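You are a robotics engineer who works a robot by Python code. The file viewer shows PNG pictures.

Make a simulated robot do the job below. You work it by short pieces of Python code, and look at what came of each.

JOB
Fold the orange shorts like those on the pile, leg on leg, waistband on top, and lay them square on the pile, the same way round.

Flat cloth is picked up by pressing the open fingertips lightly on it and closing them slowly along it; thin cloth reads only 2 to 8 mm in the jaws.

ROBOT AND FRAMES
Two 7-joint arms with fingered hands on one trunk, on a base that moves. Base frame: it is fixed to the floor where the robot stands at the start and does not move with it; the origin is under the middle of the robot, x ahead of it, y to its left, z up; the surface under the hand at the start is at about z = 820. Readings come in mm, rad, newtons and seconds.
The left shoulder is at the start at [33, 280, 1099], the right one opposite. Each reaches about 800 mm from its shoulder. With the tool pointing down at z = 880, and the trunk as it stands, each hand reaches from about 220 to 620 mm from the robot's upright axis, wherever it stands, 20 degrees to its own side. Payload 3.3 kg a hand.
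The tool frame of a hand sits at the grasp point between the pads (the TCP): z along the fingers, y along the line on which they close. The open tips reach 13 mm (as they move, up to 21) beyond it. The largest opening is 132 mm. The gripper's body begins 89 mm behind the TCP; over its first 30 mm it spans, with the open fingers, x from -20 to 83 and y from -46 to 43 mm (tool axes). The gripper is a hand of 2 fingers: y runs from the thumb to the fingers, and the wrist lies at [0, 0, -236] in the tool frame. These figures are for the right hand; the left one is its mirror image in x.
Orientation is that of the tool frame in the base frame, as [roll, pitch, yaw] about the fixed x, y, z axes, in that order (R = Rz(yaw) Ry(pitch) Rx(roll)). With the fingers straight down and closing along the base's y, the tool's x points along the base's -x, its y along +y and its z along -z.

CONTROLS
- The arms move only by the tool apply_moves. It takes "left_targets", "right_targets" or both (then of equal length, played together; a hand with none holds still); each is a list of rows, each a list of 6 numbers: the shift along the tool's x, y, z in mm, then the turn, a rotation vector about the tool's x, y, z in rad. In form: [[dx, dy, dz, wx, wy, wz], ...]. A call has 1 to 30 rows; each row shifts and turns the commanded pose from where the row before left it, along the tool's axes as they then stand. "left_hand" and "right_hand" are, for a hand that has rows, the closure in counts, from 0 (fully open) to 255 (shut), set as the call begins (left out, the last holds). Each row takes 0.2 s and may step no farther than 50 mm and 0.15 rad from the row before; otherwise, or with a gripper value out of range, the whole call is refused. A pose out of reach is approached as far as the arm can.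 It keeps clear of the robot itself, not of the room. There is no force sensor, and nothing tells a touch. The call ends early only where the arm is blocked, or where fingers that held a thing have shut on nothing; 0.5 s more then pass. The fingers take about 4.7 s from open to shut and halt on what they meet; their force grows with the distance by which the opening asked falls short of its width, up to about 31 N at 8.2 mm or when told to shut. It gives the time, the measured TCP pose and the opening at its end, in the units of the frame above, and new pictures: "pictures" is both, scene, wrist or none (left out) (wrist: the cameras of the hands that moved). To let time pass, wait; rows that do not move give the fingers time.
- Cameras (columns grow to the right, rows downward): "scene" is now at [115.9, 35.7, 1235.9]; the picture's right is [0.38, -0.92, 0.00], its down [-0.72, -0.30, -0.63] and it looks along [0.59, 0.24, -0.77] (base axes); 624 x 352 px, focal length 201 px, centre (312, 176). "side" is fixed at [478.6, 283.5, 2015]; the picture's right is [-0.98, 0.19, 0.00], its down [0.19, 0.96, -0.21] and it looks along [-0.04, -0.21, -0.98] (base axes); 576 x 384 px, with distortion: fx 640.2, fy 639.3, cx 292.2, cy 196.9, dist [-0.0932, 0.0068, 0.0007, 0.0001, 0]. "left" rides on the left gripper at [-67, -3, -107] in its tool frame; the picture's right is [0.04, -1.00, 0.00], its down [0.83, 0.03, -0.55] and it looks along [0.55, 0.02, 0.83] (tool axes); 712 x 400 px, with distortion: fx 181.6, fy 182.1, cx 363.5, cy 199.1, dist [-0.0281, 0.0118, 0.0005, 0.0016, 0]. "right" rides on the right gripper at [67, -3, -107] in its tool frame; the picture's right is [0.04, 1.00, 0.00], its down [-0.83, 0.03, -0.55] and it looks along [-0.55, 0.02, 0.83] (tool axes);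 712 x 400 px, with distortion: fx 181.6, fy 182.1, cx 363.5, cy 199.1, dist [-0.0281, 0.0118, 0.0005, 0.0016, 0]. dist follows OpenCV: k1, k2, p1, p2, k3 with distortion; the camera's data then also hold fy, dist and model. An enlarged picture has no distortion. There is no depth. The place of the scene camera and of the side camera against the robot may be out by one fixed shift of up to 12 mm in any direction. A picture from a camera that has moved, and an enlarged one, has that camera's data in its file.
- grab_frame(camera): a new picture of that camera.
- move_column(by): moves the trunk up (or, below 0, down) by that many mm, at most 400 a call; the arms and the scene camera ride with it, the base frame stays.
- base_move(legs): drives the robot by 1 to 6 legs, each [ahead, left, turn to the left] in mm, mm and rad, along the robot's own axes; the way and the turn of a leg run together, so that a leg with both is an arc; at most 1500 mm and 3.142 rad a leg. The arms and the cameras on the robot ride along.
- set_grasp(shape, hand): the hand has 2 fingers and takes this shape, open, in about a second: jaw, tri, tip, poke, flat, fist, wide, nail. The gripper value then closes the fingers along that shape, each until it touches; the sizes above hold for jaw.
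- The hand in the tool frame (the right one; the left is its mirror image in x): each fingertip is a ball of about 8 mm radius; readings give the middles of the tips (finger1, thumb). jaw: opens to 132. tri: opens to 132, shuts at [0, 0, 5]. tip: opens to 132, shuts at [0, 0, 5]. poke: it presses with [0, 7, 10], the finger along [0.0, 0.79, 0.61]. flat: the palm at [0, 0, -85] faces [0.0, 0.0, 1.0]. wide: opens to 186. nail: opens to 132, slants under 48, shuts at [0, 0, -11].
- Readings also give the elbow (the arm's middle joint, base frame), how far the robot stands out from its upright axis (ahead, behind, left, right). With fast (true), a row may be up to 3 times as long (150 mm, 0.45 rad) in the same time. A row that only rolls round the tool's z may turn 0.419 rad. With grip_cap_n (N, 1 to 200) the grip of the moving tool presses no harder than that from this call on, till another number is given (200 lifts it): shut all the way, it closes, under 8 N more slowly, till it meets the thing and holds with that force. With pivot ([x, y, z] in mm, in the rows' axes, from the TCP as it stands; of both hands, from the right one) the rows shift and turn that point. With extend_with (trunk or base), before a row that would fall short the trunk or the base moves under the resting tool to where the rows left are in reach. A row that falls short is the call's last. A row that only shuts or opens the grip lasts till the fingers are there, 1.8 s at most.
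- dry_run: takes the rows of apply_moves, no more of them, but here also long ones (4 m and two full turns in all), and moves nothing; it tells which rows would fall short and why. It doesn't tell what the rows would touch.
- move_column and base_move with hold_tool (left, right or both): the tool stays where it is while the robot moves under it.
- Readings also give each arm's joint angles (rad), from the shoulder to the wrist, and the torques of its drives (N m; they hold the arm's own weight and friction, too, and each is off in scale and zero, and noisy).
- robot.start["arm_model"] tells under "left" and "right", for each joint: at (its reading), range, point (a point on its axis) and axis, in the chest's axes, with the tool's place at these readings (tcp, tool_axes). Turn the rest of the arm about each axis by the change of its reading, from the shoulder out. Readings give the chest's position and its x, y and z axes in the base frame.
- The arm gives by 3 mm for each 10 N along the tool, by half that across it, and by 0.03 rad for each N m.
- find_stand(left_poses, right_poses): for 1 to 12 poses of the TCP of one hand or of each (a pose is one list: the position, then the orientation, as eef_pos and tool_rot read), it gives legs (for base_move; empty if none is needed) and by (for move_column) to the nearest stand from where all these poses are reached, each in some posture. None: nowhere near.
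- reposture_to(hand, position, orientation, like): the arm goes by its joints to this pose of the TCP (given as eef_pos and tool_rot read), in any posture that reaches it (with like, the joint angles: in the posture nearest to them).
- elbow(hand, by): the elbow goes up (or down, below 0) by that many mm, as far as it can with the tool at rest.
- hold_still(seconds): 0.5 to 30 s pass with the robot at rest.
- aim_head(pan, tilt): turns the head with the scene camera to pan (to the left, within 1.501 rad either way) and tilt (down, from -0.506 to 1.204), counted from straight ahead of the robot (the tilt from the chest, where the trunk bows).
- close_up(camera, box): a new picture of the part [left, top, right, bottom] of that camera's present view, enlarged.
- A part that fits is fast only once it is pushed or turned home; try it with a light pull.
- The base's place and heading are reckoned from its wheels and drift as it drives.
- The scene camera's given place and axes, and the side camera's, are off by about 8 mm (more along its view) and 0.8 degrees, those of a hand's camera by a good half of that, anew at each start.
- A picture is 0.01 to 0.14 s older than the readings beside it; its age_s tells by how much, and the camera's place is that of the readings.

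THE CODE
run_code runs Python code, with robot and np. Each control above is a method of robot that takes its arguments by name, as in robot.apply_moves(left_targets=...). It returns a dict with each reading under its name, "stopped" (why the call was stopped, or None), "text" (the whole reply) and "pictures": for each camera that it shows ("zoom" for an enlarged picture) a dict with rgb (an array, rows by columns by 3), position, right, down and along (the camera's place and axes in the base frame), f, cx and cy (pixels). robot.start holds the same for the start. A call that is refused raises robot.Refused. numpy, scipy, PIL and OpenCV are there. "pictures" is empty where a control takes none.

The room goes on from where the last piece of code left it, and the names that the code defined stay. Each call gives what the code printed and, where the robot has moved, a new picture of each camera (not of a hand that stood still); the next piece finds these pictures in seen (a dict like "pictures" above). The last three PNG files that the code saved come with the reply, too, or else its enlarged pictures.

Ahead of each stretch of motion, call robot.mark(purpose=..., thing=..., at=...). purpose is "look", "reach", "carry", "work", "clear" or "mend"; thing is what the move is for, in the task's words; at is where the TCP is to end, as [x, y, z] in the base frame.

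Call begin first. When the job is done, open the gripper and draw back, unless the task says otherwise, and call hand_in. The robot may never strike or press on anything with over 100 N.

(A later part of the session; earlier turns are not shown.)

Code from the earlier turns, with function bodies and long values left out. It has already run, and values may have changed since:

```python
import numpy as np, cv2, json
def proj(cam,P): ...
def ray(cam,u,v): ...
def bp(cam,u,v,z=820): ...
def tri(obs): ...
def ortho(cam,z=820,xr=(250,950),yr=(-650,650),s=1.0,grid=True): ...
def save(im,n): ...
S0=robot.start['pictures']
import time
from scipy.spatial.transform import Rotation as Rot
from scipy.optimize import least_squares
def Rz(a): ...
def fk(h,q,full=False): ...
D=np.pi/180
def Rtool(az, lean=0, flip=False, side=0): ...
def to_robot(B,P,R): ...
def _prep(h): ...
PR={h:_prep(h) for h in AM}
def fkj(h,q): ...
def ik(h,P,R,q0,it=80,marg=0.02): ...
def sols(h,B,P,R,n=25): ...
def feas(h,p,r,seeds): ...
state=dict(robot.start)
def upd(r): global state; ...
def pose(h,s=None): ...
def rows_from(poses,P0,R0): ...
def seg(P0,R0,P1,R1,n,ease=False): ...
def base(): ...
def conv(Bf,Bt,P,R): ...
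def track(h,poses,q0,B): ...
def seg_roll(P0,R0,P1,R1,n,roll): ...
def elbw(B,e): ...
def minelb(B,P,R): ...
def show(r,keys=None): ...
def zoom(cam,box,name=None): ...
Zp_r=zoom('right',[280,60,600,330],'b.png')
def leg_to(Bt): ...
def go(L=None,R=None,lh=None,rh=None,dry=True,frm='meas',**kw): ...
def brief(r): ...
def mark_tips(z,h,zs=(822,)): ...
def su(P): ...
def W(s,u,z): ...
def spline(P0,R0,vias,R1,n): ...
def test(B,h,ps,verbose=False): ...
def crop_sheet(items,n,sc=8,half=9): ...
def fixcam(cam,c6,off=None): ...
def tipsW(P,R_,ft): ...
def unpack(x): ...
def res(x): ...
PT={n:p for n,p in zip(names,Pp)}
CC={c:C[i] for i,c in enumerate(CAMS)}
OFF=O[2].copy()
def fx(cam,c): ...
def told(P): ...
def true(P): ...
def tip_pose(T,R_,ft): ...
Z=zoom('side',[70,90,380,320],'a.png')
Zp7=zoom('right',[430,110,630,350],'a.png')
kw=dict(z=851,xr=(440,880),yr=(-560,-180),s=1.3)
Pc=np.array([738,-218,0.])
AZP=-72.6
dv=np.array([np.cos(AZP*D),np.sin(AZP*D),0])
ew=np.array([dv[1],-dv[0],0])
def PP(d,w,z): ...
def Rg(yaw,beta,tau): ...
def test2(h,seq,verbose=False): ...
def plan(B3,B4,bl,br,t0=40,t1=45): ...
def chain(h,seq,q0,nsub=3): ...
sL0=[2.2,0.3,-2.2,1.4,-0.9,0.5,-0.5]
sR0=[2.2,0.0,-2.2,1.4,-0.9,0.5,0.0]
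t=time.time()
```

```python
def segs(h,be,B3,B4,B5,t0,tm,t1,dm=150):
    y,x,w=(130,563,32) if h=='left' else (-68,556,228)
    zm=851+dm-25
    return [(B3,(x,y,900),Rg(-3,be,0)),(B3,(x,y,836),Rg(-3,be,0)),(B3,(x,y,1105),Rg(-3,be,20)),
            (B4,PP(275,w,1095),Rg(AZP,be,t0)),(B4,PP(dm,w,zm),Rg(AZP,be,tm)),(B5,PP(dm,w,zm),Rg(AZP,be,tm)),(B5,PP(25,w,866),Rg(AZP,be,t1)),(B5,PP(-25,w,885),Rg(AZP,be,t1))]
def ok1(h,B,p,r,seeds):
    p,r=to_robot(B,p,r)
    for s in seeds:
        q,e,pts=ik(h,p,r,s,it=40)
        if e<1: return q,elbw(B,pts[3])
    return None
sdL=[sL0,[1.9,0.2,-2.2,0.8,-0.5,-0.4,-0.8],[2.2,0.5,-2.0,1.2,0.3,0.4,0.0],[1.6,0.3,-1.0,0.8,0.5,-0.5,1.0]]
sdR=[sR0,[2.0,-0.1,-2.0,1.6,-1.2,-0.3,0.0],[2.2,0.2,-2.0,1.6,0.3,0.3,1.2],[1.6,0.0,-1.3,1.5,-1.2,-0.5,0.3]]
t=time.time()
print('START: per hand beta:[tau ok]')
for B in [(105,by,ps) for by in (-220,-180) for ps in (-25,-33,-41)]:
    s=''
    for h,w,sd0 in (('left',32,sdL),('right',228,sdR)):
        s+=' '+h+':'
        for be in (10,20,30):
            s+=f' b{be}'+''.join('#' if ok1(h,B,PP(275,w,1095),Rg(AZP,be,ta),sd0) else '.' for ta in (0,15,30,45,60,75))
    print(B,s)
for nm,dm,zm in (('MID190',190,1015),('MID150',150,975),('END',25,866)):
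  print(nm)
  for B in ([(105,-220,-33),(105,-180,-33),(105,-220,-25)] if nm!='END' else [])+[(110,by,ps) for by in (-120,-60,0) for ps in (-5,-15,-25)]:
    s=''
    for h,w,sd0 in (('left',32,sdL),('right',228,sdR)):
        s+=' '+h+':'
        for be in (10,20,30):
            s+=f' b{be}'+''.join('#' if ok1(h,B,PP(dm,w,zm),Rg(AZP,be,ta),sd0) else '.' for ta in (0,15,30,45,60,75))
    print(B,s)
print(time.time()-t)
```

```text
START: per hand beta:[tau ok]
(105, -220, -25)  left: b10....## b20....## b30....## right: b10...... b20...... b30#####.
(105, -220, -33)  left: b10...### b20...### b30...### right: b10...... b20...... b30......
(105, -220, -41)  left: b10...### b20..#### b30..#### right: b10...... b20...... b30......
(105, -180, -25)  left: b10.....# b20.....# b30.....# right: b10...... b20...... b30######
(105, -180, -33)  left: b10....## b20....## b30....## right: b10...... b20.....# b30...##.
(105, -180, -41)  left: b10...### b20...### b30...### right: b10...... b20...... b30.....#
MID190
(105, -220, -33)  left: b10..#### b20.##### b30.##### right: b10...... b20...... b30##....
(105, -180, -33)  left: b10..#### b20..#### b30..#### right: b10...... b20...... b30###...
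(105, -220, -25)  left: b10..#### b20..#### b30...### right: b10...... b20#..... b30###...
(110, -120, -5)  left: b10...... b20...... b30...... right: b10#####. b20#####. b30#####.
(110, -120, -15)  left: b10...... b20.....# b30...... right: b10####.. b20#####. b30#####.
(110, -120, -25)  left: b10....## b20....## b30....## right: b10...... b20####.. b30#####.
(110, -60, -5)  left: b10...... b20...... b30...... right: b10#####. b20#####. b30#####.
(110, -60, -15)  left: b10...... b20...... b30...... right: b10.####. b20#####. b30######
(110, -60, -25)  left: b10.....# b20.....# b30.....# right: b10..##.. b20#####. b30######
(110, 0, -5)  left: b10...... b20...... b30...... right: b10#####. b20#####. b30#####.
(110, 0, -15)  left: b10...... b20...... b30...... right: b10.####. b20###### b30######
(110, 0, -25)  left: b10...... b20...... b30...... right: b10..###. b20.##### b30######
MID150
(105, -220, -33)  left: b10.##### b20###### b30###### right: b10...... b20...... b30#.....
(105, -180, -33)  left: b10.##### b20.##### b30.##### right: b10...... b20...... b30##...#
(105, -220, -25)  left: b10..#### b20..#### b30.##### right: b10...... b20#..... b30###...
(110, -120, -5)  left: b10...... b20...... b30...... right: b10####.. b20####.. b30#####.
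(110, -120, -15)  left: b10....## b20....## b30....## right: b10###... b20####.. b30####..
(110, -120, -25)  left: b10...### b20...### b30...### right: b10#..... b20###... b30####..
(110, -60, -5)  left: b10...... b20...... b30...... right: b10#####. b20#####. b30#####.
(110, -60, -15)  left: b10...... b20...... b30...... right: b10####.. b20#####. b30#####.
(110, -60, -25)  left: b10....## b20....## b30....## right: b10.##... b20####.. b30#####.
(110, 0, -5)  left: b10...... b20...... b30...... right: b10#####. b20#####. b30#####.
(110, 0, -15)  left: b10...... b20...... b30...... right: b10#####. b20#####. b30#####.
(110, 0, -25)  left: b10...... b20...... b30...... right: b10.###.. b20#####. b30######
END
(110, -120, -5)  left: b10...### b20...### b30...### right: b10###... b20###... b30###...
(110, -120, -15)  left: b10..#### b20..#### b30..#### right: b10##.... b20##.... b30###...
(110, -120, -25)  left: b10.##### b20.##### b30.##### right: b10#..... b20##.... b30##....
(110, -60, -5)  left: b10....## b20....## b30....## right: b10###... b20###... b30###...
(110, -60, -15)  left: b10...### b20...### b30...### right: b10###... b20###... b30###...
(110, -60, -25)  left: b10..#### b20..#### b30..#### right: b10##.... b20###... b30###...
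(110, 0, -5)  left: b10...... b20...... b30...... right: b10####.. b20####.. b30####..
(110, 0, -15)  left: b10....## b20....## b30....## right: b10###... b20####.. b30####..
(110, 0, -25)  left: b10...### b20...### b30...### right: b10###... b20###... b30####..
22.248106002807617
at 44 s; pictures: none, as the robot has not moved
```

```python
def seqf(h,be,B3,B4,B5,t0,tm,t1,dm=170):
    y,x,w=(130,563,32) if h=='left' else (-68,556,228)
    zm=851+dm-25
    return [(B3,(x,y,900),Rg(-3,be,0)),(B3,(x,y,836),Rg(-3,be,0)),(B3,(x,y,1105),Rg(-3,be,25)),
            (B4,PP(275,w,1095),Rg(AZP,be,t0)),(B4,PP(dm,w,zm),Rg(AZP,be,tm)),(B5,PP(dm,w,zm),Rg(AZP,be,tm)),(B5,PP(25,w,868),Rg(AZP,be,t1)),(B5,PP(-20,w,885),Rg(AZP,be,t1))]
t=time.time()
for B3,B4,B5 in [((110,-80,0),(105,-200,-28),(110,-70,-22)),((110,-80,0),(105,-185,-30),(110,-40,-25)),((110,-80,0),(105,-185,-30),(105,-185,-30)),((110,-80,0,100),(105,-185,-30,100),(105,-185,-30,100))]:
    print(B3,B4,B5)
    for be,ta in [(10,(62,60,55)),(18,(62,60,55))]:
        print('  L',be,ta,test2('left',seqf('left',be,B3,B4,B5,*ta)))
    for be,ta in [(35,(40,30,40)),(42,(40,30,40)),(42,(40,30,20))]:
        print('  R',be,ta,test2('right',seqf('right',be,B3,B4,B5,*ta)))
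print(time.time()-t)
```

```text
(110, -80, 0) (105, -200, -28) (110, -70, -22)
  L 10 (62, 60, 55) [4, 5, 8, 11, 13, 15, 17, 18]row 15 (row 15: the arm would meet the robot's body; short by 7.0 mm and 0.0 rad; another posture of the arm reaches the last pose; with extend_with t
  L 18 (62, 60, 55) ok
  R 35 (40, 30, 40) [3, 4, 7, 9, 11, 13, 15, 16]row 11, 15, 16 (row 11: the arm would meet the other arm; short by 24.0 mm and 0.035 rad; the last pose is in reach with the trunk moved by 200.0 mm; 
  R 42 (40, 30, 40) [4, 5, 8, 10, 12, 14, 16, 17]row 12, 16, 17 (row 12: the arm would meet the other arm; short by 18.0 mm and 0.017 rad; the last pose is in reach with the trunk moved by 200.0 mm; 
  R 42 (40, 30, 20) [4, 5, 8, 10, 12, 14, 16, 17]row 12, 16, 17 (row 12: the arm would meet the other arm; short by 18.0 mm and 0.017 rad; the last pose is in reach with the trunk moved by 200.0 mm; 
(110, -80, 0) (105, -185, -30) (110, -40, -25)
  L 10 (62, 60, 55) [4, 5, 8, 11, 13, 15, 17, 18]row 15 (row 15: joint 3 at its end (1 is at the shoulder); short by 13.0 mm and 0.0 rad; another posture of the arm reaches the last pose; with extend
  L 18 (62, 60, 55) [4, 5, 8, 11, 13, 15, 17, 18]row 15 (row 15: the arm is stretched; short by 11.0 mm and 0.0 rad; another posture of the arm reaches the last pose; with extend_with the robot looks
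  R 35 (40, 30, 40) [3, 4, 7, 9, 11, 13, 15, 16]row 11, 15, 16 (row 11: the arm would meet the other arm; short by 12.0 mm and 0.017 rad; the last pose is in reach with the trunk moved by 200.0 mm; 
  R 42 (40, 30, 40) [4, 5, 8, 10, 12, 14, 16, 17]row 12, 16, 17 (row 12: the arm would meet the other arm; short by 8.0 mm and 0.017 rad; the last pose is in reach with the trunk moved by 150.0 mm; w
  R 42 (40, 30, 20) [4, 5, 8, 10, 12, 14, 16, 17]row 12, 16, 17 (row 12: the arm would meet the other arm; short by 8.0 mm and 0.017 rad; the last pose is in reach with the trunk moved by -200.0 mm; 
(110, -80, 0) (105, -185, -30) (105, -185, -30)
  L 10 (62, 60, 55) ok
  L 18 (62, 60, 55) ok
  R 35 (40, 30, 40) [3, 4, 7, 9, 11, 12, 14, 15]row 11, 12, 13, 14, 15 (row 11: the arm would meet the other arm; short by 12.0 mm and 0.017 rad; no clear posture reaches the last pose from here; it
  R 42 (40, 30, 40) [4, 5, 8, 10, 12, 13, 15, 16]row 12, 13, 14, 15, 16 (row 12: the arm would meet the other arm; short by 8.0 mm and 0.017 rad; no clear posture reaches the last pose from here; it 
  R 42 (40, 30, 20) [4, 5, 8, 10, 12, 13, 15, 16]row 12, 13, 14, 15, 16 (row 12: the arm would meet the other arm; short by 8.0 mm and 0.017 rad; no clear posture reaches the last pose from here; it 
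(110, -80, 0, 100) (105, -185, -30, 100) (105, -185, -30, 100)
  L 10 (62, 60, 55) ok
  L 18 (62, 60, 55) ok
  R 35 (40, 30, 40) [3, 4, 7, 9, 11, 12, 14, 15]row 11, 12, 13, 14, 15 (row 11: the arm would meet the other arm; short by 48.0 mm and 0.07 rad; no clear posture reaches the last pose from here; it 
  R 42 (40, 30, 40) [4, 5, 8, 10, 12, 13, 15, 16]row 12, 13, 14, 15, 16 (row 12: the arm would meet the other arm; short by 47.0 mm and 0.07 rad; no clear posture reaches the last pose from here; it 
  R 42 (40, 30, 20) [4, 5, 8, 10, 12, 13, 15, 16]row 12, 13, 14, 15, 16 (row 12: the arm would meet the other arm; short by 47.0 mm and 0.07 rad; no clear posture reaches the last pose from here; it 
6.372135639190674
at 44 s; pictures: scene, side
```

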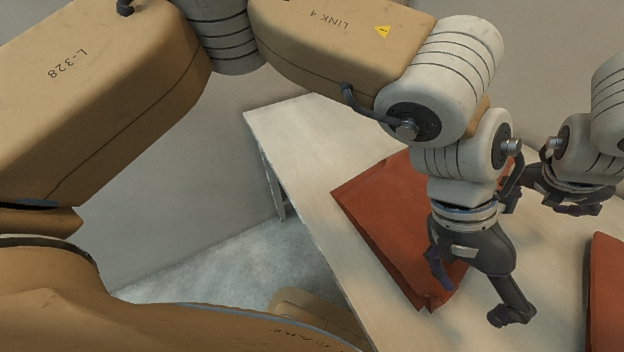

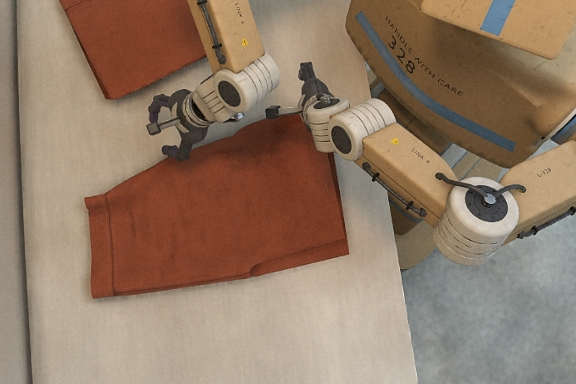

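```python
def test3(sl,sr):
    b=base();cur={h:pose(h) for h in ('left','right')};paths={'left':[],'right':[]};idx=[]
    for a,c in zip(sl,sr):
        tg={'left':conv(a[0],b,a[1],a[2]),'right':conv(c[0],b,c[1],c[2])}
        n=max(max(1,int(max(np.linalg.norm(tg[h][0]-cur[h][0])/80,Rot.from_matrix(cur[h][1].T@tg[h][1]).magnitude()/0.5))+1) for h in tg)
        for h in tg: paths[h]+=seg(*cur[h],*tg[h],n);cur[h]=tg[h]
        idx.append(len(paths['left']))
    t=robot.dry_run(**{h+'_targets':rows_from(paths[h],*pose(h)) for h in paths})['text']
    if 'every row' in t: return 'ok'
    return str(idx)+' || '.join(l[:5]+l[l.find('row'):][:120] for l in t.split('\n') if 'fall short' in l)
for B3,B4,B5 in [((110,-80,0),(105,-200,-28),(110,-70,-22)),((110,-80,0),(105,-185,-30),(110,-90,-24)),((110,-80,0),(105,-185,-30),(105,-185,-30)),((110,-80,0,100),(105,-185,-30,100),(105,-185,-30,100)),((110,-80,0,100),(105,-160,-30,100),(105,-160,-30,100))]:
    print(B3,B4,B5)
    for bl,tl,br,tr in [(18,(62,60,55),35,(40,30,40)),(18,(65,60,55),35,(40,30,25)),(12,(65,60,55),30,(45,35,35))]:
        print('  ',bl,br,tr,test3(seqf('left',bl,B3,B4,B5,*tl),seqf('right',br,B3,B4,B5,*tr)))
```

```text
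(110, -80, 0) (105, -200, -28) (110, -70, -22)
   18 35 (40, 30, 40) [6, 7, 11, 16, 18, 21, 24, 25]rightrow 25 (row 25: the arm would meet the robot's body; short by 33.0 mm and 0.0 rad; the last pose is in reach with the tr
   18 35 (40, 30, 25) ok
   12 30 (45, 35, 35) [6, 7, 11, 16, 18, 21, 24, 25]left row 21 (row 21: the arm would meet the robot's body; short by 6.0 mm and 0.0 rad; another posture of the arm reaches the || rightrow 25 (row 25: the arm would meet the robot's body; short by 11.0 mm and 0.0 rad; the last pose is in reach with the tr
(110, -80, 0) (105, -185, -30) (110, -90, -24)
   18 35 (40, 30, 40) [6, 7, 11, 16, 18, 21, 24, 25]rightrow 24, 25 (row 24: the arm would meet the robot's body; short by 9.0 mm and 0.0 rad; the last pose is in reach with the
   18 35 (40, 30, 25) ok
   12 30 (45, 35, 35) [6, 7, 11, 16, 18, 21, 24, 25]rightrow 25 (row 25: the arm would meet the robot's body; short by 35.0 mm and 0.0 rad; the last pose is in reach with the tr
(110, -80, 0) (105, -185, -30) (105, -185, -30)
   18 35 (40, 30, 40) [6, 7, 11, 16, 18, 19, 22, 23]rightrow 21, 22, 23 (row 21: the arm would meet the robot's body; short by 54.0 mm and 0.052 rad; no clear posture reaches th
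   18 35 (40, 30, 25) [6, 7, 11, 16, 18, 19, 22, 23]rightrow 22, 23 (row 22: the arm would meet the robot's body; short by 64.0 mm and 0.035 rad; no clear posture reaches the la
   12 30 (45, 35, 35) [6, 7, 11, 16, 18, 19, 22, 23]rightrow 20, 21, 22, 23 (row 20: the arm would meet the robot's body; short by 31.0 mm and 0.0 rad; no clear posture reaches 
(110, -80, 0, 100) (105, -185, -30, 100) (105, -185, -30, 100)
   18 35 (40, 30, 40) [6, 7, 11, 16, 18, 19, 22, 23]rightrow 21, 22, 23 (row 21: the arm would meet the robot's body; short by 43.0 mm and 0.052 rad; no clear posture reaches th
   18 35 (40, 30, 25) [6, 7, 11, 16, 18, 19, 22, 23]rightrow 22, 23 (row 22: the arm would meet the robot's body; short by 59.0 mm and 0.035 rad; no clear posture reaches the la
   12 30 (45, 35, 35) [6, 7, 11, 16, 18, 19, 22, 23]rightrow 20, 21, 22, 23 (row 20: the arm would meet the robot's body; short by 22.0 mm and 0.0 rad; no clear posture reaches 
(110, -80, 0, 100) (105, -160, -30, 100) (105, -160, -30, 100)
   18 35 (40, 30, 40) [6, 7, 11, 16, 18, 19, 22, 23]rightrow 21, 22, 23 (row 21: the arm would meet the robot's body; short by 11.0 mm and 0.017 rad; no clear posture reaches th
   18 35 (40, 30, 25) [6, 7, 11, 16, 18, 19, 22, 23]rightrow 22, 23 (row 22: the arm would meet the robot's body; short by 9.0 mm and 0.0 rad; no clear posture reaches the last 
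   12 30 (45, 35, 35) [6, 7, 11, 16, 18, 19, 22, 23]rightrow 21, 22, 23 (row 21: the arm would meet the robot's body; short by 42.0 mm and 0.0 rad; no clear posture reaches the
at 44 s; pictures: scene, side
```

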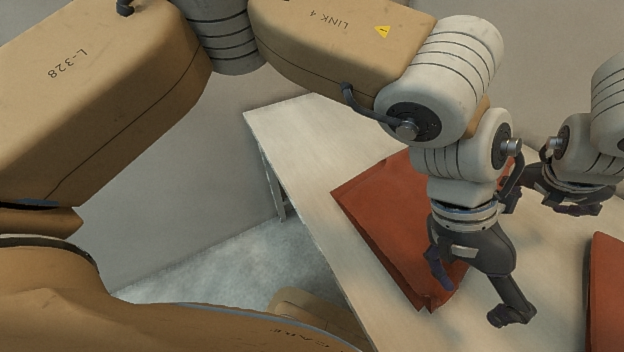

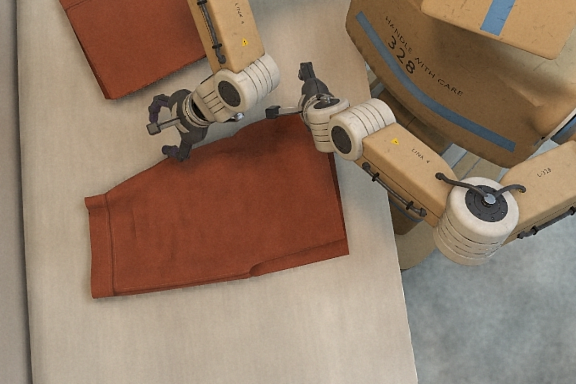

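```python
robot.mark(purpose='reach',thing='cross-fold line of the orange shorts, both edges',at=[563,130,837])
r=upd(robot.base_move(legs=[leg_to((112,-78,0.3))]))
print(r['stopped'],base());cmd={}
MID=(0,0,5)
BL,BR=18,35
yaw0=-2.9+0.46
GLt=told((563.5,130,832));GRt=told((553.5,-70,832))
AL=tip_pose(GLt+np.array([0,0,38]),Rg(yaw0,BL,0),MID);AR=tip_pose(GRt+np.array([0,0,38]),Rg(yaw0,BR,0),MID)
PL0,RL0=pose('left');PR0,RR0=pose('right')
print(PL0,PR0)
n=20
pl=spline(PL0,RL0,[(PL0+AL[0])/2+np.array([-20,20,30]),AL[0]],AL[1],n)
pr=spline(PR0,RR0,[(PR0+AR[0])/2+np.array([10,-30,45]),AR[0]],AR[1],n)
print([max(np.linalg.norm(x[3:]) for x in rows_from(p,*pose(h))) for p,h in ((pl,'left'),(pr,'right'))])
if r['stopped'] is None:
    r=go(pl,pr,lh=131,rh=131);brief(r)
```

```text
None (113.1, -81.9, 0.11459155902616465)
[ 350.9 -240.6  902.8] [ 585.3 -378.7  897.2]
[np.float64(0.14464671962504524), np.float64(0.10887755737581505)]
t 50.8 stopped None
left [566.1 137.1 874.8] err [-0.   0.6  0. ] w 63.6 tips [[526.6, 139.7, 870.8], [606.7, 136.0, 870.7]] elbow [406.0, 176.0, 1223.0]
    q [2.136, -0.017, -2.265, 1.349, -1.337, 0.531, -0.433] tau [14.79, 2.07, 3.68, -2.44, -0.42, -0.24, 0.04] ft [[0.4, 39.6, 4.1], [0.7, -40.6, 4.1]]
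right [557.4 -65.1 873.8] err [-0.3 -0.2 -0.3] w 63.2 tips [[517.8, -59.8, 869.4], [597.3, -63.7, 869.7]] elbow [430.9, -410.0, 1133.0]
    q [1.763, 0.276, -1.679, 1.492, -0.908, 0.284, -0.185] tau [14.55, 0.83, 5.87, -0.37, 0.96, 0.1, -0.05] ft [[-0.5, 39.8, 5.8], [-0.2, -39.8, 5.0]]
at 51 s; pictures: scene, right, left, side
```

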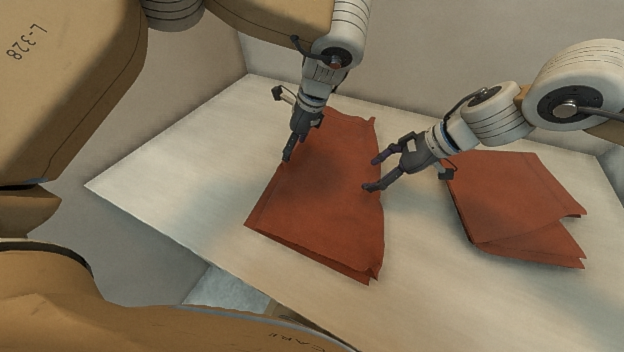

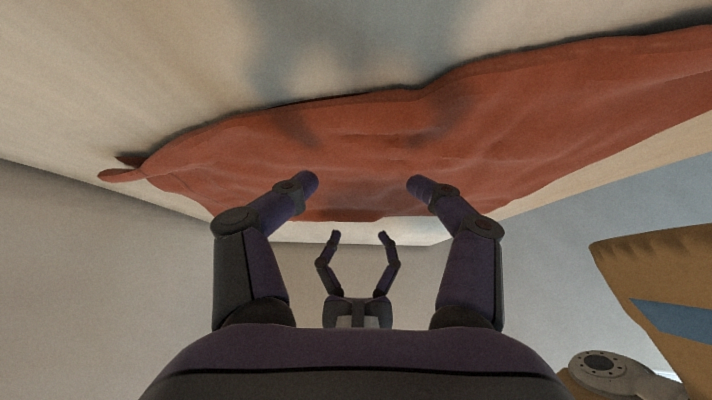

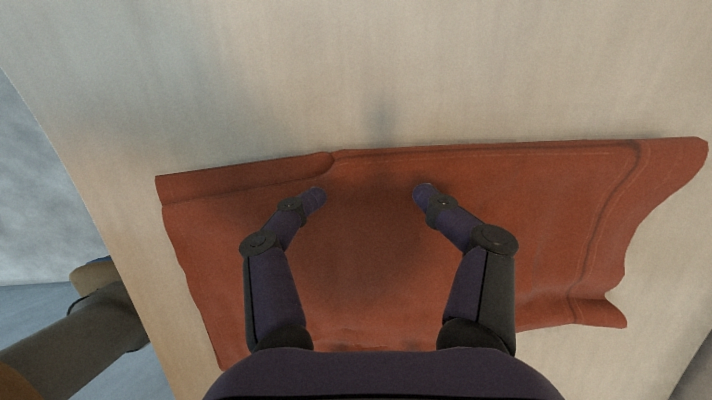

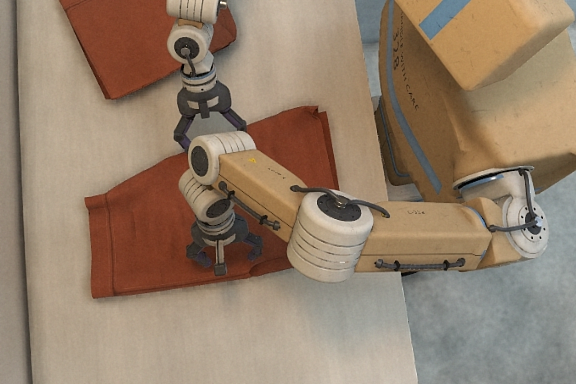

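```python
S8=dict(seen)
items=[('scene','TNL'),('scene','TFL'),('scene','TFR'),('left','HRi')]
pred=[(c,n,*proj(fx(S8[c],c),PT[n])) for c,n in items]
print(pred)
crop_sheet([(c+n,S8[c],u-0.5,v-0.5) for c,n,u,v in pred],'a.png')
kw=dict(z=828,xr=(290,870),yr=(-190,220),s=1.2)
ims=[ortho(fx(S8['left'],'left'),**kw),ortho(fx(S8['scene'],'scene'),**kw),ortho(fx(S8['side'],'side'),**kw)]
for im in ims:
    for h in ('left','right'):
        P,R_=pose(h)
        for t in state[h+'_fingertips']:
            T=true(P+R_@np.array(t));cv2.circle(im,(int((220-T[1])*1.2),int((870-T[0])*1.2)),9,(0,255,0),1)
save(np.hstack(ims),'b.png')
zoom('right',[150,40,560,260],'c.png')
```

```text
[('scene', 'TNL', np.float64(82.1900238337526), np.float64(185.97199555379814)), ('scene', 'TFL', np.float64(246.6422583388465), np.float64(73.44736940166979)), ('scene', 'TFR', np.float64(591.7147819057357), np.float64(154.17937928490815)), ('left', 'HRi', np.float64(154.37272474189436), np.float64(173.96286461154585))]
at 51 s; pictures: a.png, b.png, c.png
```

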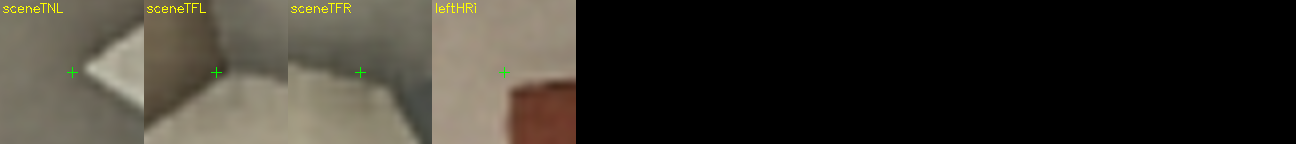

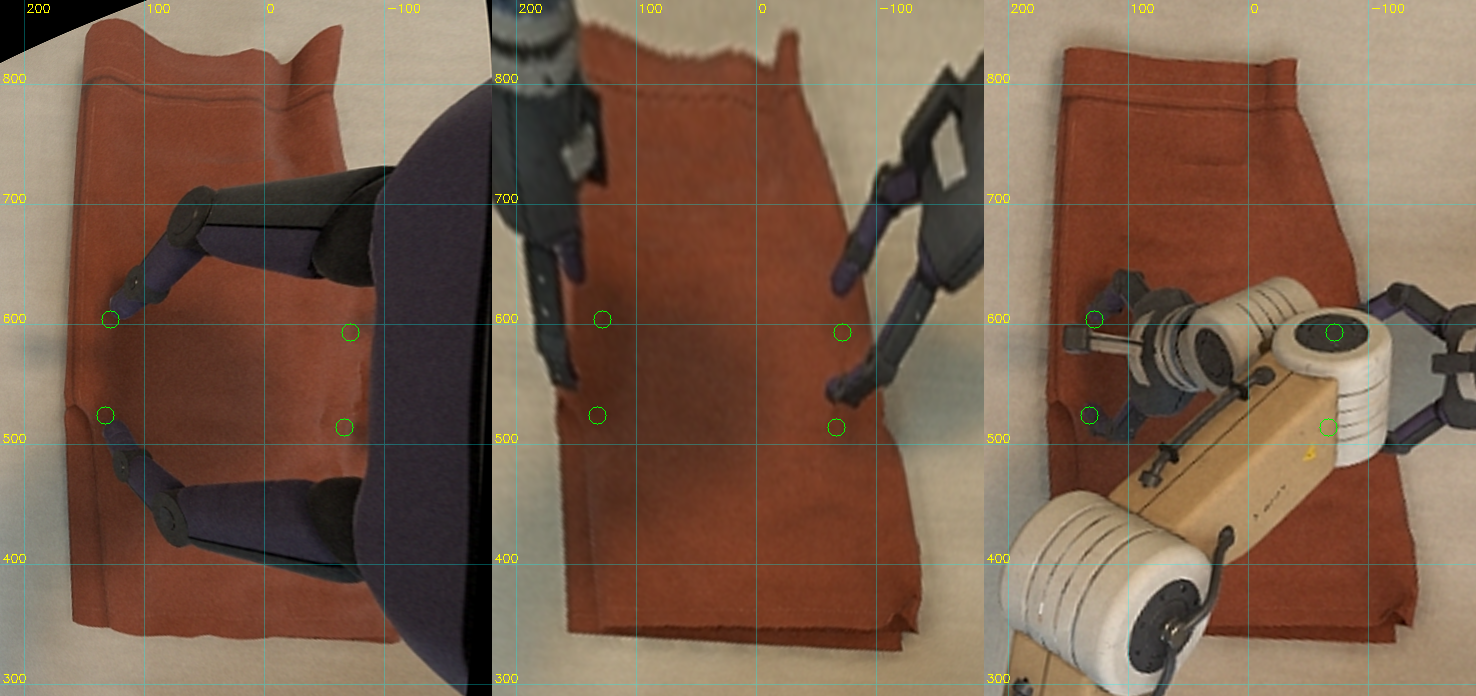

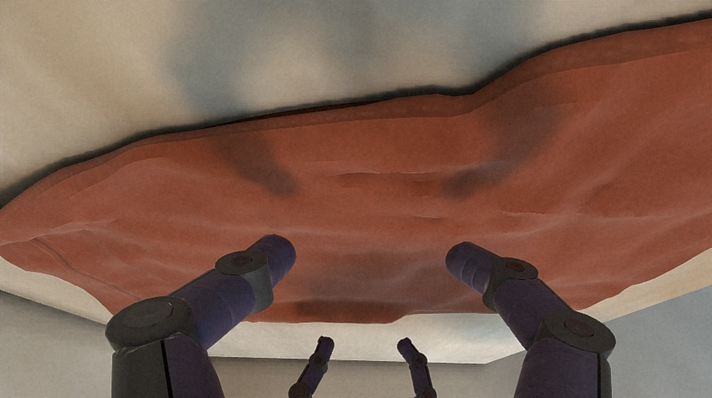

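```python
def fit_off(obs,prior):
    def f(o):
        out=[]
        for c,cam,P,uv,sig in obs: out+=list((proj(fixcam(cam,CC[c],o),P)-uv)/sig)
        return np.r_[out,(o-prior)/np.array([10,10,1.])]
    s=least_squares(f,prior);print('off',s.x.round(2),'res',f(s.x).round(1));return s.x
dl=[(12,-3),(11,0),(26,16),(6,16)]
OFF=fit_off([(c,S8[c],PT[n],np.array([u+a/8,v+b_/8]),0.6 if n[0]=='T' else 1.5) for (c,n,u,v),(a,b_) in zip(pred,dl)],OFF)
yaw0=-2.9-OFF[2]
GLt=told((563.5,127,831));GRt=told((553.5,-70,831))
AL=tip_pose(GLt,Rg(yaw0,BL,0),(0.5,-0.5,4.1));AR=tip_pose(GRt,Rg(yaw0,BR,0),(-0.3,0,5.4))
pl=seg(*cmd['left'],AL[0]+np.array([0,0,6]),AL[1],4,True)+seg(AL[0]+np.array([0,0,6]),AL[1],*AL,3)
pr=seg(*cmd['right'],AR[0]+np.array([0,0,6]),AR[1],4,True)+seg(AR[0]+np.array([0,0,6]),AR[1],*AR,3)
r=go(pl,pr,frm='cmd');brief(r)
zoom('right',[180,80,540,280],'a.png');zoom('left',[220,100,520,280],'b.png')
```

```text
off [-2.39 -3.53 -0.1 ] res [-0.1 -0.2  0.1  0.   0.1 -0.4 -0.2  0.1  0.1 -0.   0.4]
t 52.7 stopped None
left [565.7 131.6 837.7] err [0.6 0.8 2.6] w 64.0 tips [[526.2, 134.3, 833.7], [606.3, 130.4, 833.6]] elbow [416.0, 173.0, 1199.0]
    q [2.049, -0.028, -2.272, 1.34, -1.295, 0.461, -0.393] tau [11.46, 0.71, 3.21, -1.81, 0.16, -0.06, 0.07] ft [[0.4, 39.6, 4.1], [0.7, -40.6, 4.1]]
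right [555.9 -68.7 836.5] err [0.1 0.1 1.2] w 63.6 tips [[516.3, -63.1, 831.9], [595.8, -67.5, 832.6]] elbow [432.0, -414.0, 1108.0]
    q [1.681, 0.291, -1.707, 1.501, -0.855, 0.216, -0.227] tau [13.18, 0.54, 4.04, -0.53, 0.18, 0.06, -0.14] ft [[-0.5, 39.8, 5.8], [-0.2, -39.8, 5.0]]
at 53 s; pictures: scene, right, left, side, a.png, b.png
```

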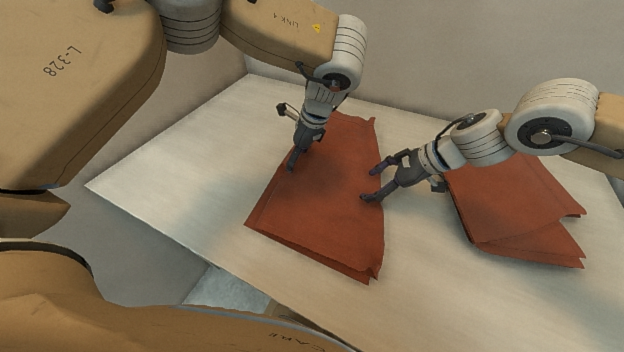

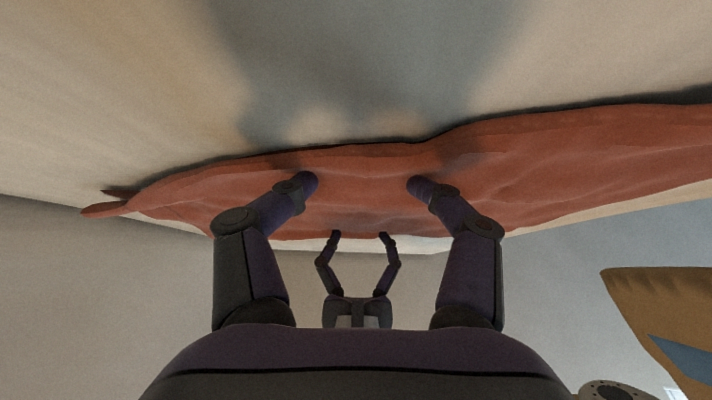

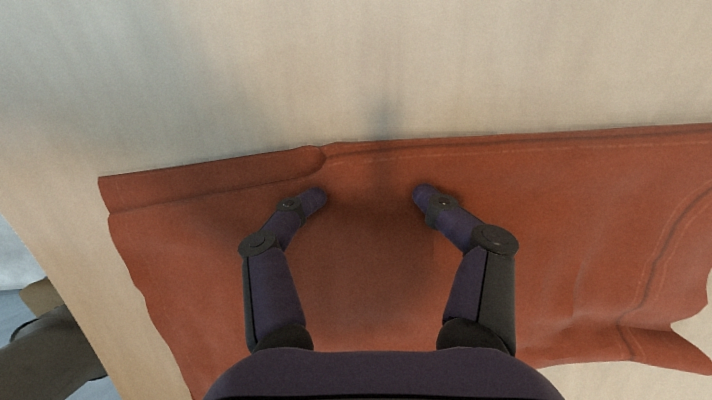

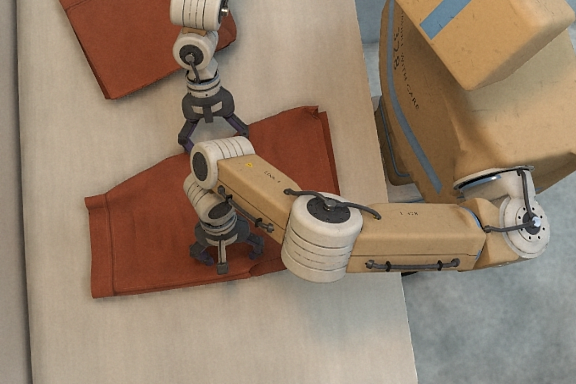

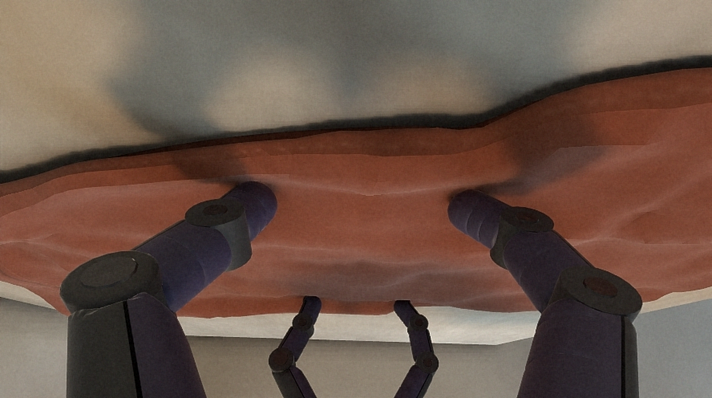

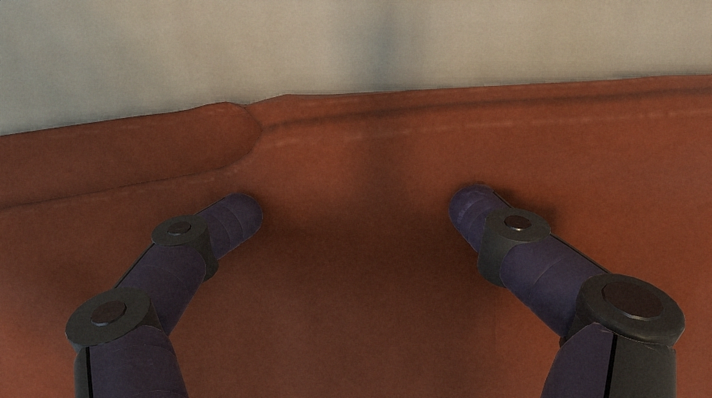

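```python
AR2=(AR[0]+np.array([0,0,-1.8]),AR[1]);AL2=(AL[0]+np.array([0,0,-0.3]),AL[1])
r=go([AL2]*15,[AR2]*15,lh=255,rh=255,frm='cmd');brief(r)
zoom('right',[220,60,500,260],'a.png');zoom('left',[220,80,520,280],'b.png');zoom('scene',[230,90,430,290],'c.png')
```

```text
t 56.2 stopped None
left [565.9 131.2 837.5] err [0.8 0.4 2.7] w 16.8 tips [[549.2, 132.7, 835.3], [568.3, 131.7, 836.6]] elbow [416.0, 173.0, 1199.0]
    q [2.049, -0.028, -2.272, 1.339, -1.295, 0.461, -0.393] tau [12.09, 1.04, 2.74, -1.36, -0.36, 0.04, 0.03] ft [[0.0, 16.7, 2.3], [-0.3, -2.4, 1.0]]
right [555.5 -68.2 835. ] err [-0.3  0.6  1.5] w 17.9 tips [[529.9, -64.4, 832.7], [551.5, -67.8, 835.0]] elbow [432.0, -414.0, 1107.0]
    q [1.677, 0.29, -1.709, 1.501, -0.852, 0.215, -0.229] tau [12.95, 0.13, 3.46, -0.62, -0.14, -0.12, -0.14] ft [[-0.8, 25.8, 3.3], [-0.2, 4.0, 0.1]]
at 56 s; pictures: scene, right, left, side, a.png, b.png, c.png
```

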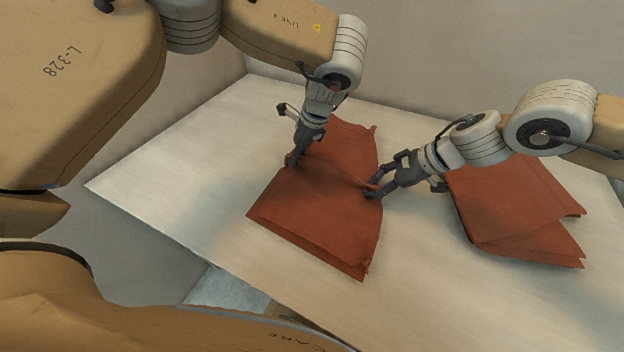

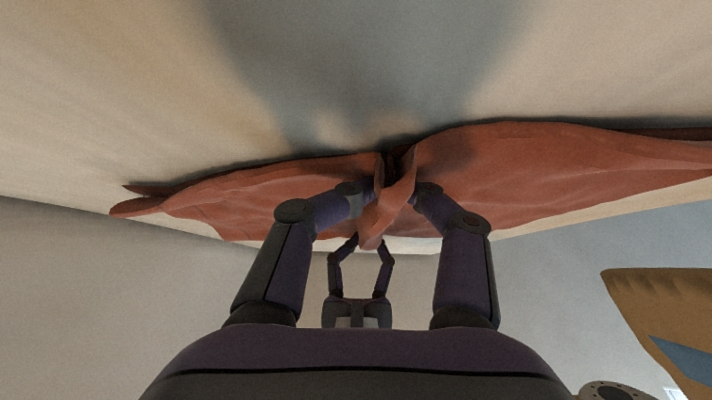

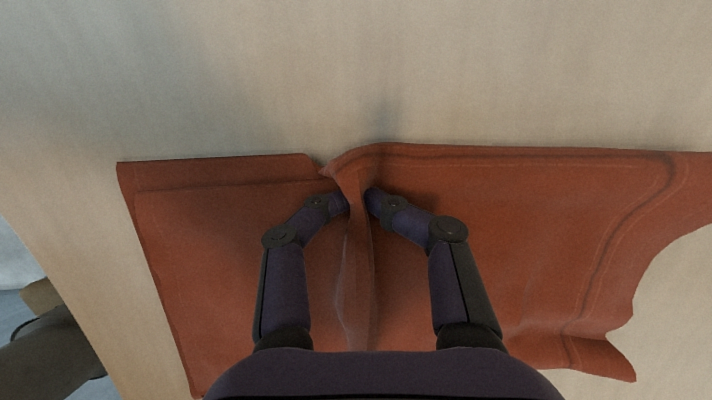

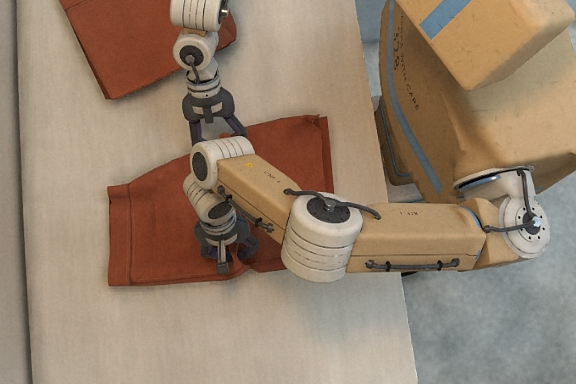

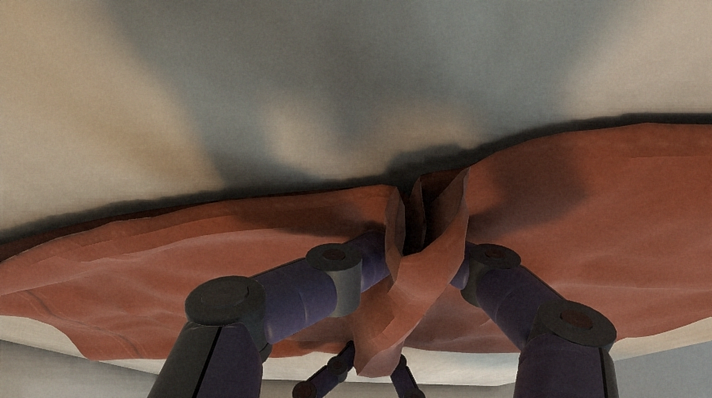

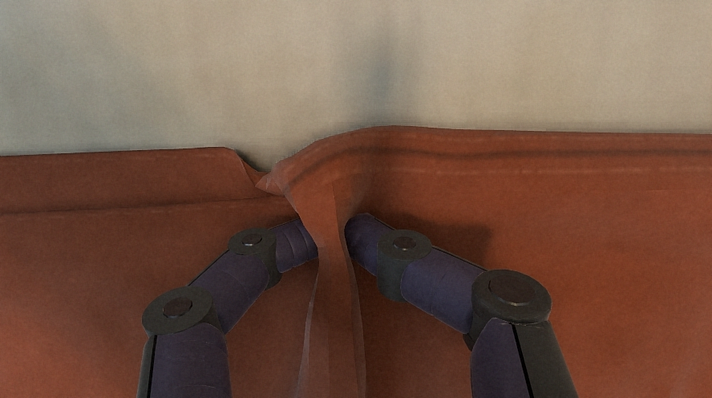

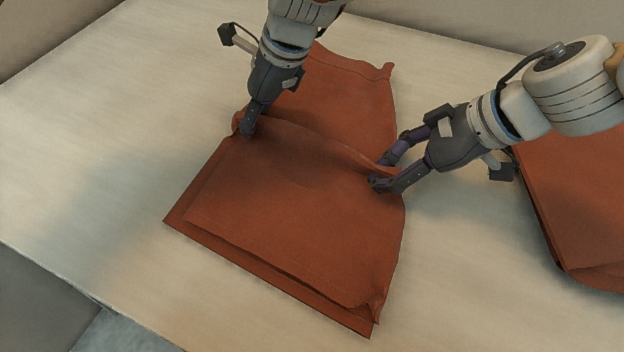

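```python
robot.mark(purpose='work',thing='fold the orange shorts crosswise by lifting the fold line',at=[560,130,1105])
pl=seg(*cmd['left'],cmd['left'][0]+np.array([0,0,75]),cmd['left'][1],7,True)
pr=seg(*cmd['right'],cmd['right'][0]+np.array([7,0,75]),cmd['right'][1],7,True)
r=go(pl,pr,frm='cmd');brief(r)
zoom('right',[200,20,520,260],'a.png');zoom('left',[200,60,540,280],'b.png');zoom('scene',[230,90,430,290],'c.png')
```

```text
t 58.2 stopped None
left [565.6 131.6 910.1] err [0.5 0.8 0.3] w 14.8 tips [[548.5, 133.1, 907.4], [568.0, 132.1, 909.2]] elbow [391.0, 166.0, 1248.0]
    q [2.244, -0.056, -2.318, 1.342, -1.314, 0.654, -0.459] tau [14.38, 1.85, 2.88, -3.16, -0.67, -0.25, 0.01] ft [[0.1, 17.2, 2.8], [-0.3, -2.4, 1.0]]
right [563.2 -68.7 909. ] err [0.4 0.1 0.5] w 14.4 tips [[537.6, -64.9, 906.7], [557.8, -68.1, 908.4]] elbow [427.0, -412.0, 1151.0]
    q [1.826, 0.283, -1.634, 1.475, -0.967, 0.339, -0.171] tau [15.24, 1.05, 5.45, -0.8, 0.83, 0.21, -0.07] ft [[-0.8, 25.8, 3.3], [0.1, 5.4, 0.7]]
at 58 s; pictures: scene, right, left, side, a.png, b.png, c.png
```

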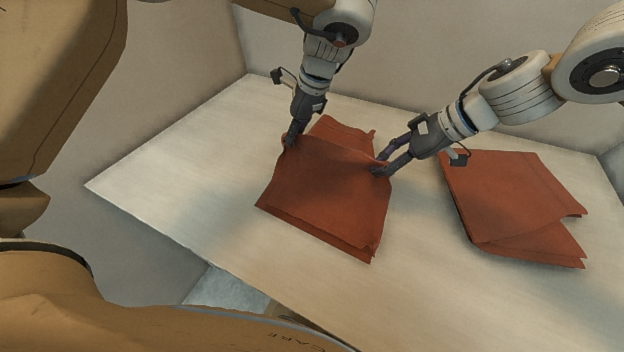

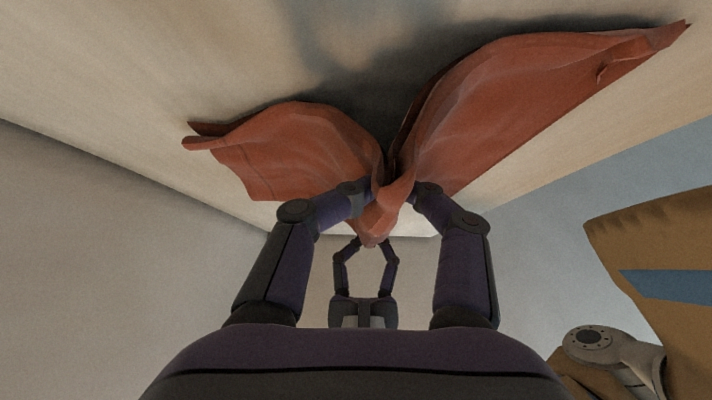

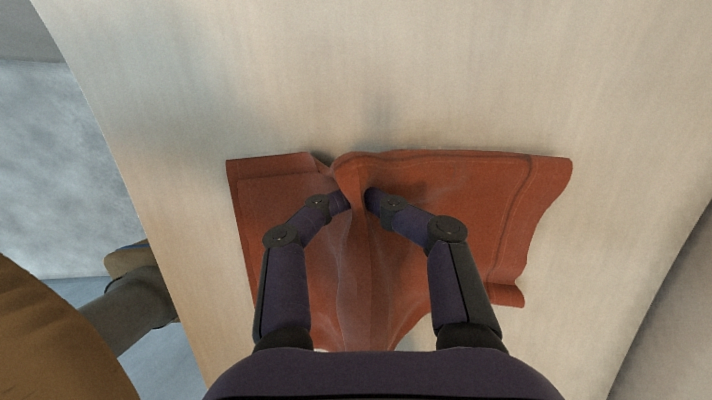

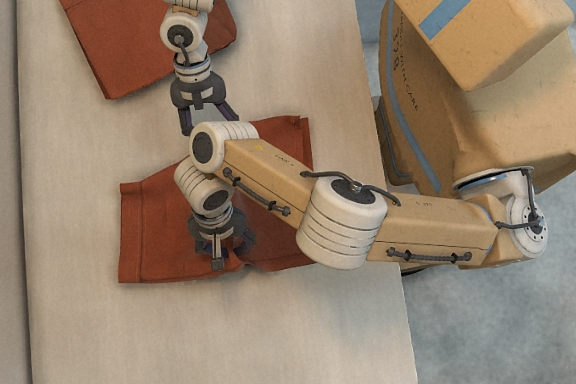

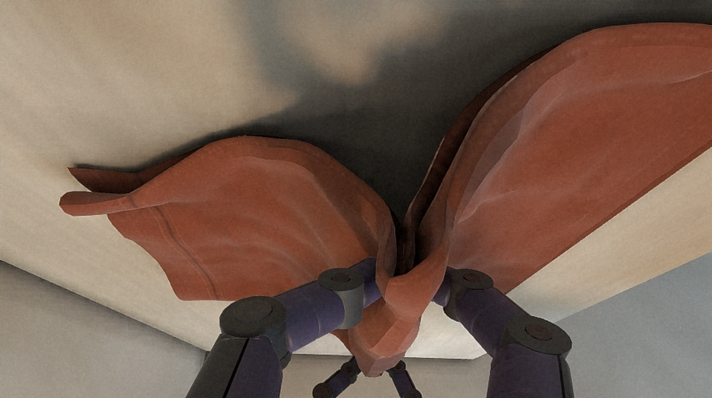

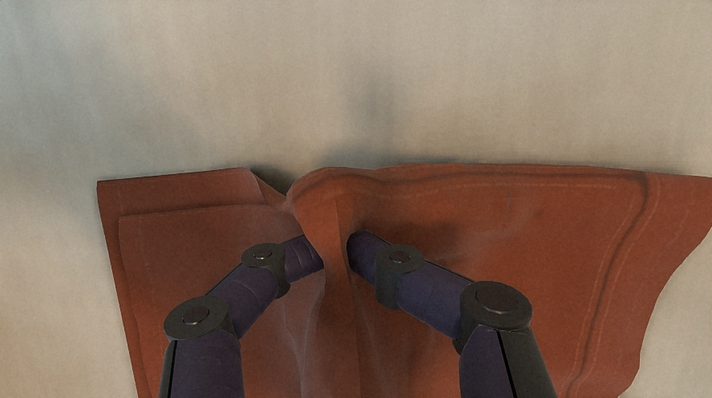

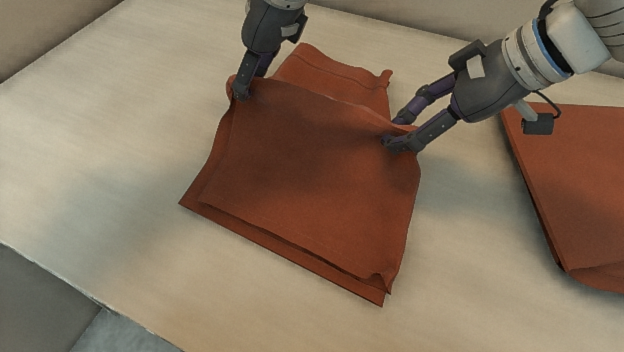

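```python
ML=np.mean(state['left_fingertips'],0);MR=np.mean(state['right_fingertips'],0)
def pinch(h,src=None):
    P,R_=src or pose(h);return P+R_@(ML if h=='left' else MR)
TL,TR=pinch('left',cmd['left']),pinch('right',cmd['right']);print(TL,TR,np.linalg.norm(TL-TR))
pl=[tip_pose(p,r_,ML) for p,r_ in seg(TL,cmd['left'][1],(TL[0],TL[1]-10,1115),Rg(yaw0,BL,22),14,True)]
pr=[tip_pose(p,r_,MR) for p,r_ in seg(TR,cmd['right'][1],(TR[0],TR[1]-10,1115),Rg(yaw0,BR,18),14,True)]
r=go(pl,pr,frm='cmd');brief(r)
zoom('scene',[200,20,480,250],'c.png')
```

```text
[557.76246594 131.81478071 907.97773453] [547.33377958 -66.62462426 907.01379577] 198.71558601643292
t 61.5 stopped None
left [ 565.   121.6 1119.8] err [1.1 0.8 0.4] w 14.0 tips [[550.6, 123.3, 1112.8], [568.2, 121.7, 1119.0]] elbow [278.0, 165.0, 1354.0]
    q [2.784, -0.056, -2.299, 1.419, -1.33, 0.78, -0.452] tau [10.88, 3.44, 1.44, -4.36, -0.49, -0.69, 0.01] ft [[-0.5, 16.0, 1.4], [0.3, -2.7, 1.9]]
right [ 561.8  -78.9 1121.5] err [ 0.2 -0.1  0.3] w 13.3 tips [[539.4, -76.3, 1111.2], [556.9, -78.3, 1119.2]] elbow [374.0, -414.0, 1270.0]
    q [2.267, 0.291, -1.471, 1.468, -1.176, 0.435, -0.136] tau [12.66, 1.28, 4.8, -2.59, 0.93, -0.25, -0.08] ft [[0.4, 24.6, 3.2], [0.1, 5.4, 0.7]]
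at 62 s; pictures: scene, right, left, side, c.png
```

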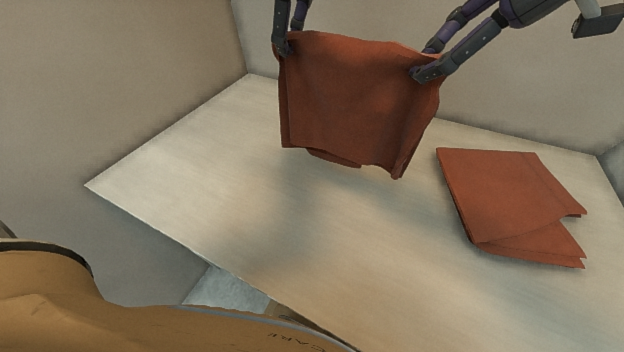

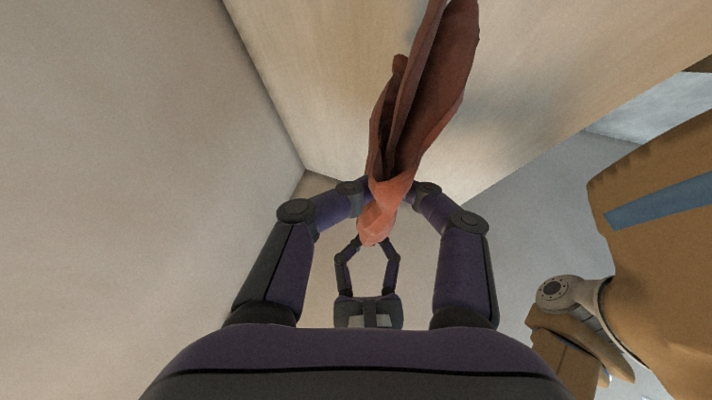

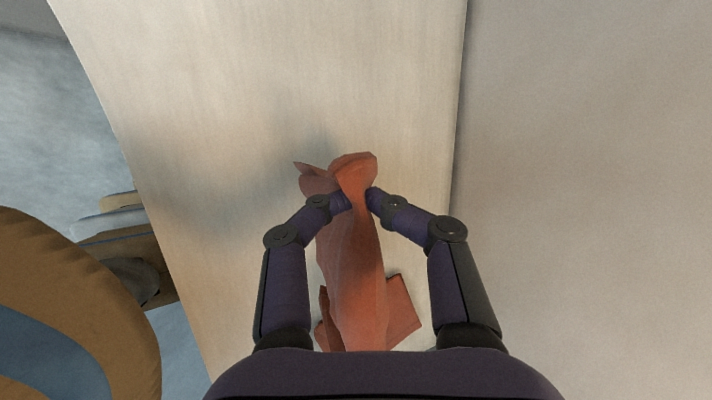

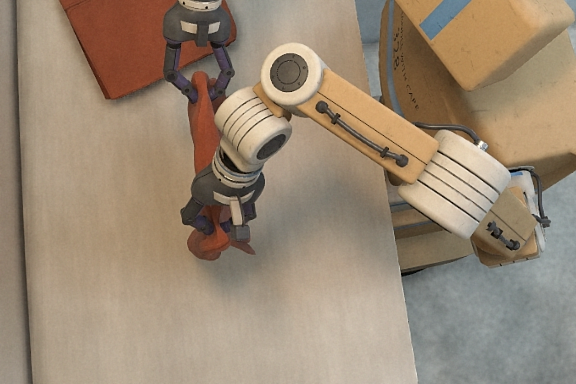

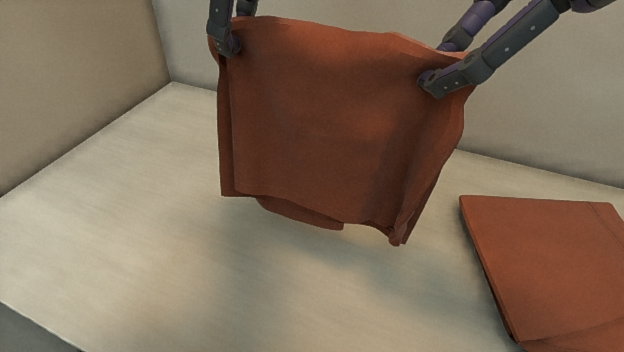

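```python
S9=dict(seen)
Za=zoom('side',[140,30,300,280],'a.png');Zb=zoom('right',[300,0,540,260],'b.png');Zc9=zoom('scene',[270,110,430,200],'c.png')
print('hem inner',tri([(fx(S9['scene'],'scene'),281.5,146.5),(fx(S9['left'],'left'),294,162),(fx(S9['side'],'side'),254,254)]))
print('pinch',true(pinch('left')),true(pinch('right')))
```

```text
hem inner (array([515.87927244, 140.25439217, 916.48747215]), [2.2113138551520697, 0.6074186482932591, 2.057662679614516])
pinch [ 556.65135975  118.08551557 1115.41441285] [ 544.95901743  -81.2609196  1115.33290829]
at 64 s; pictures: a.png, b.png, c.png
```

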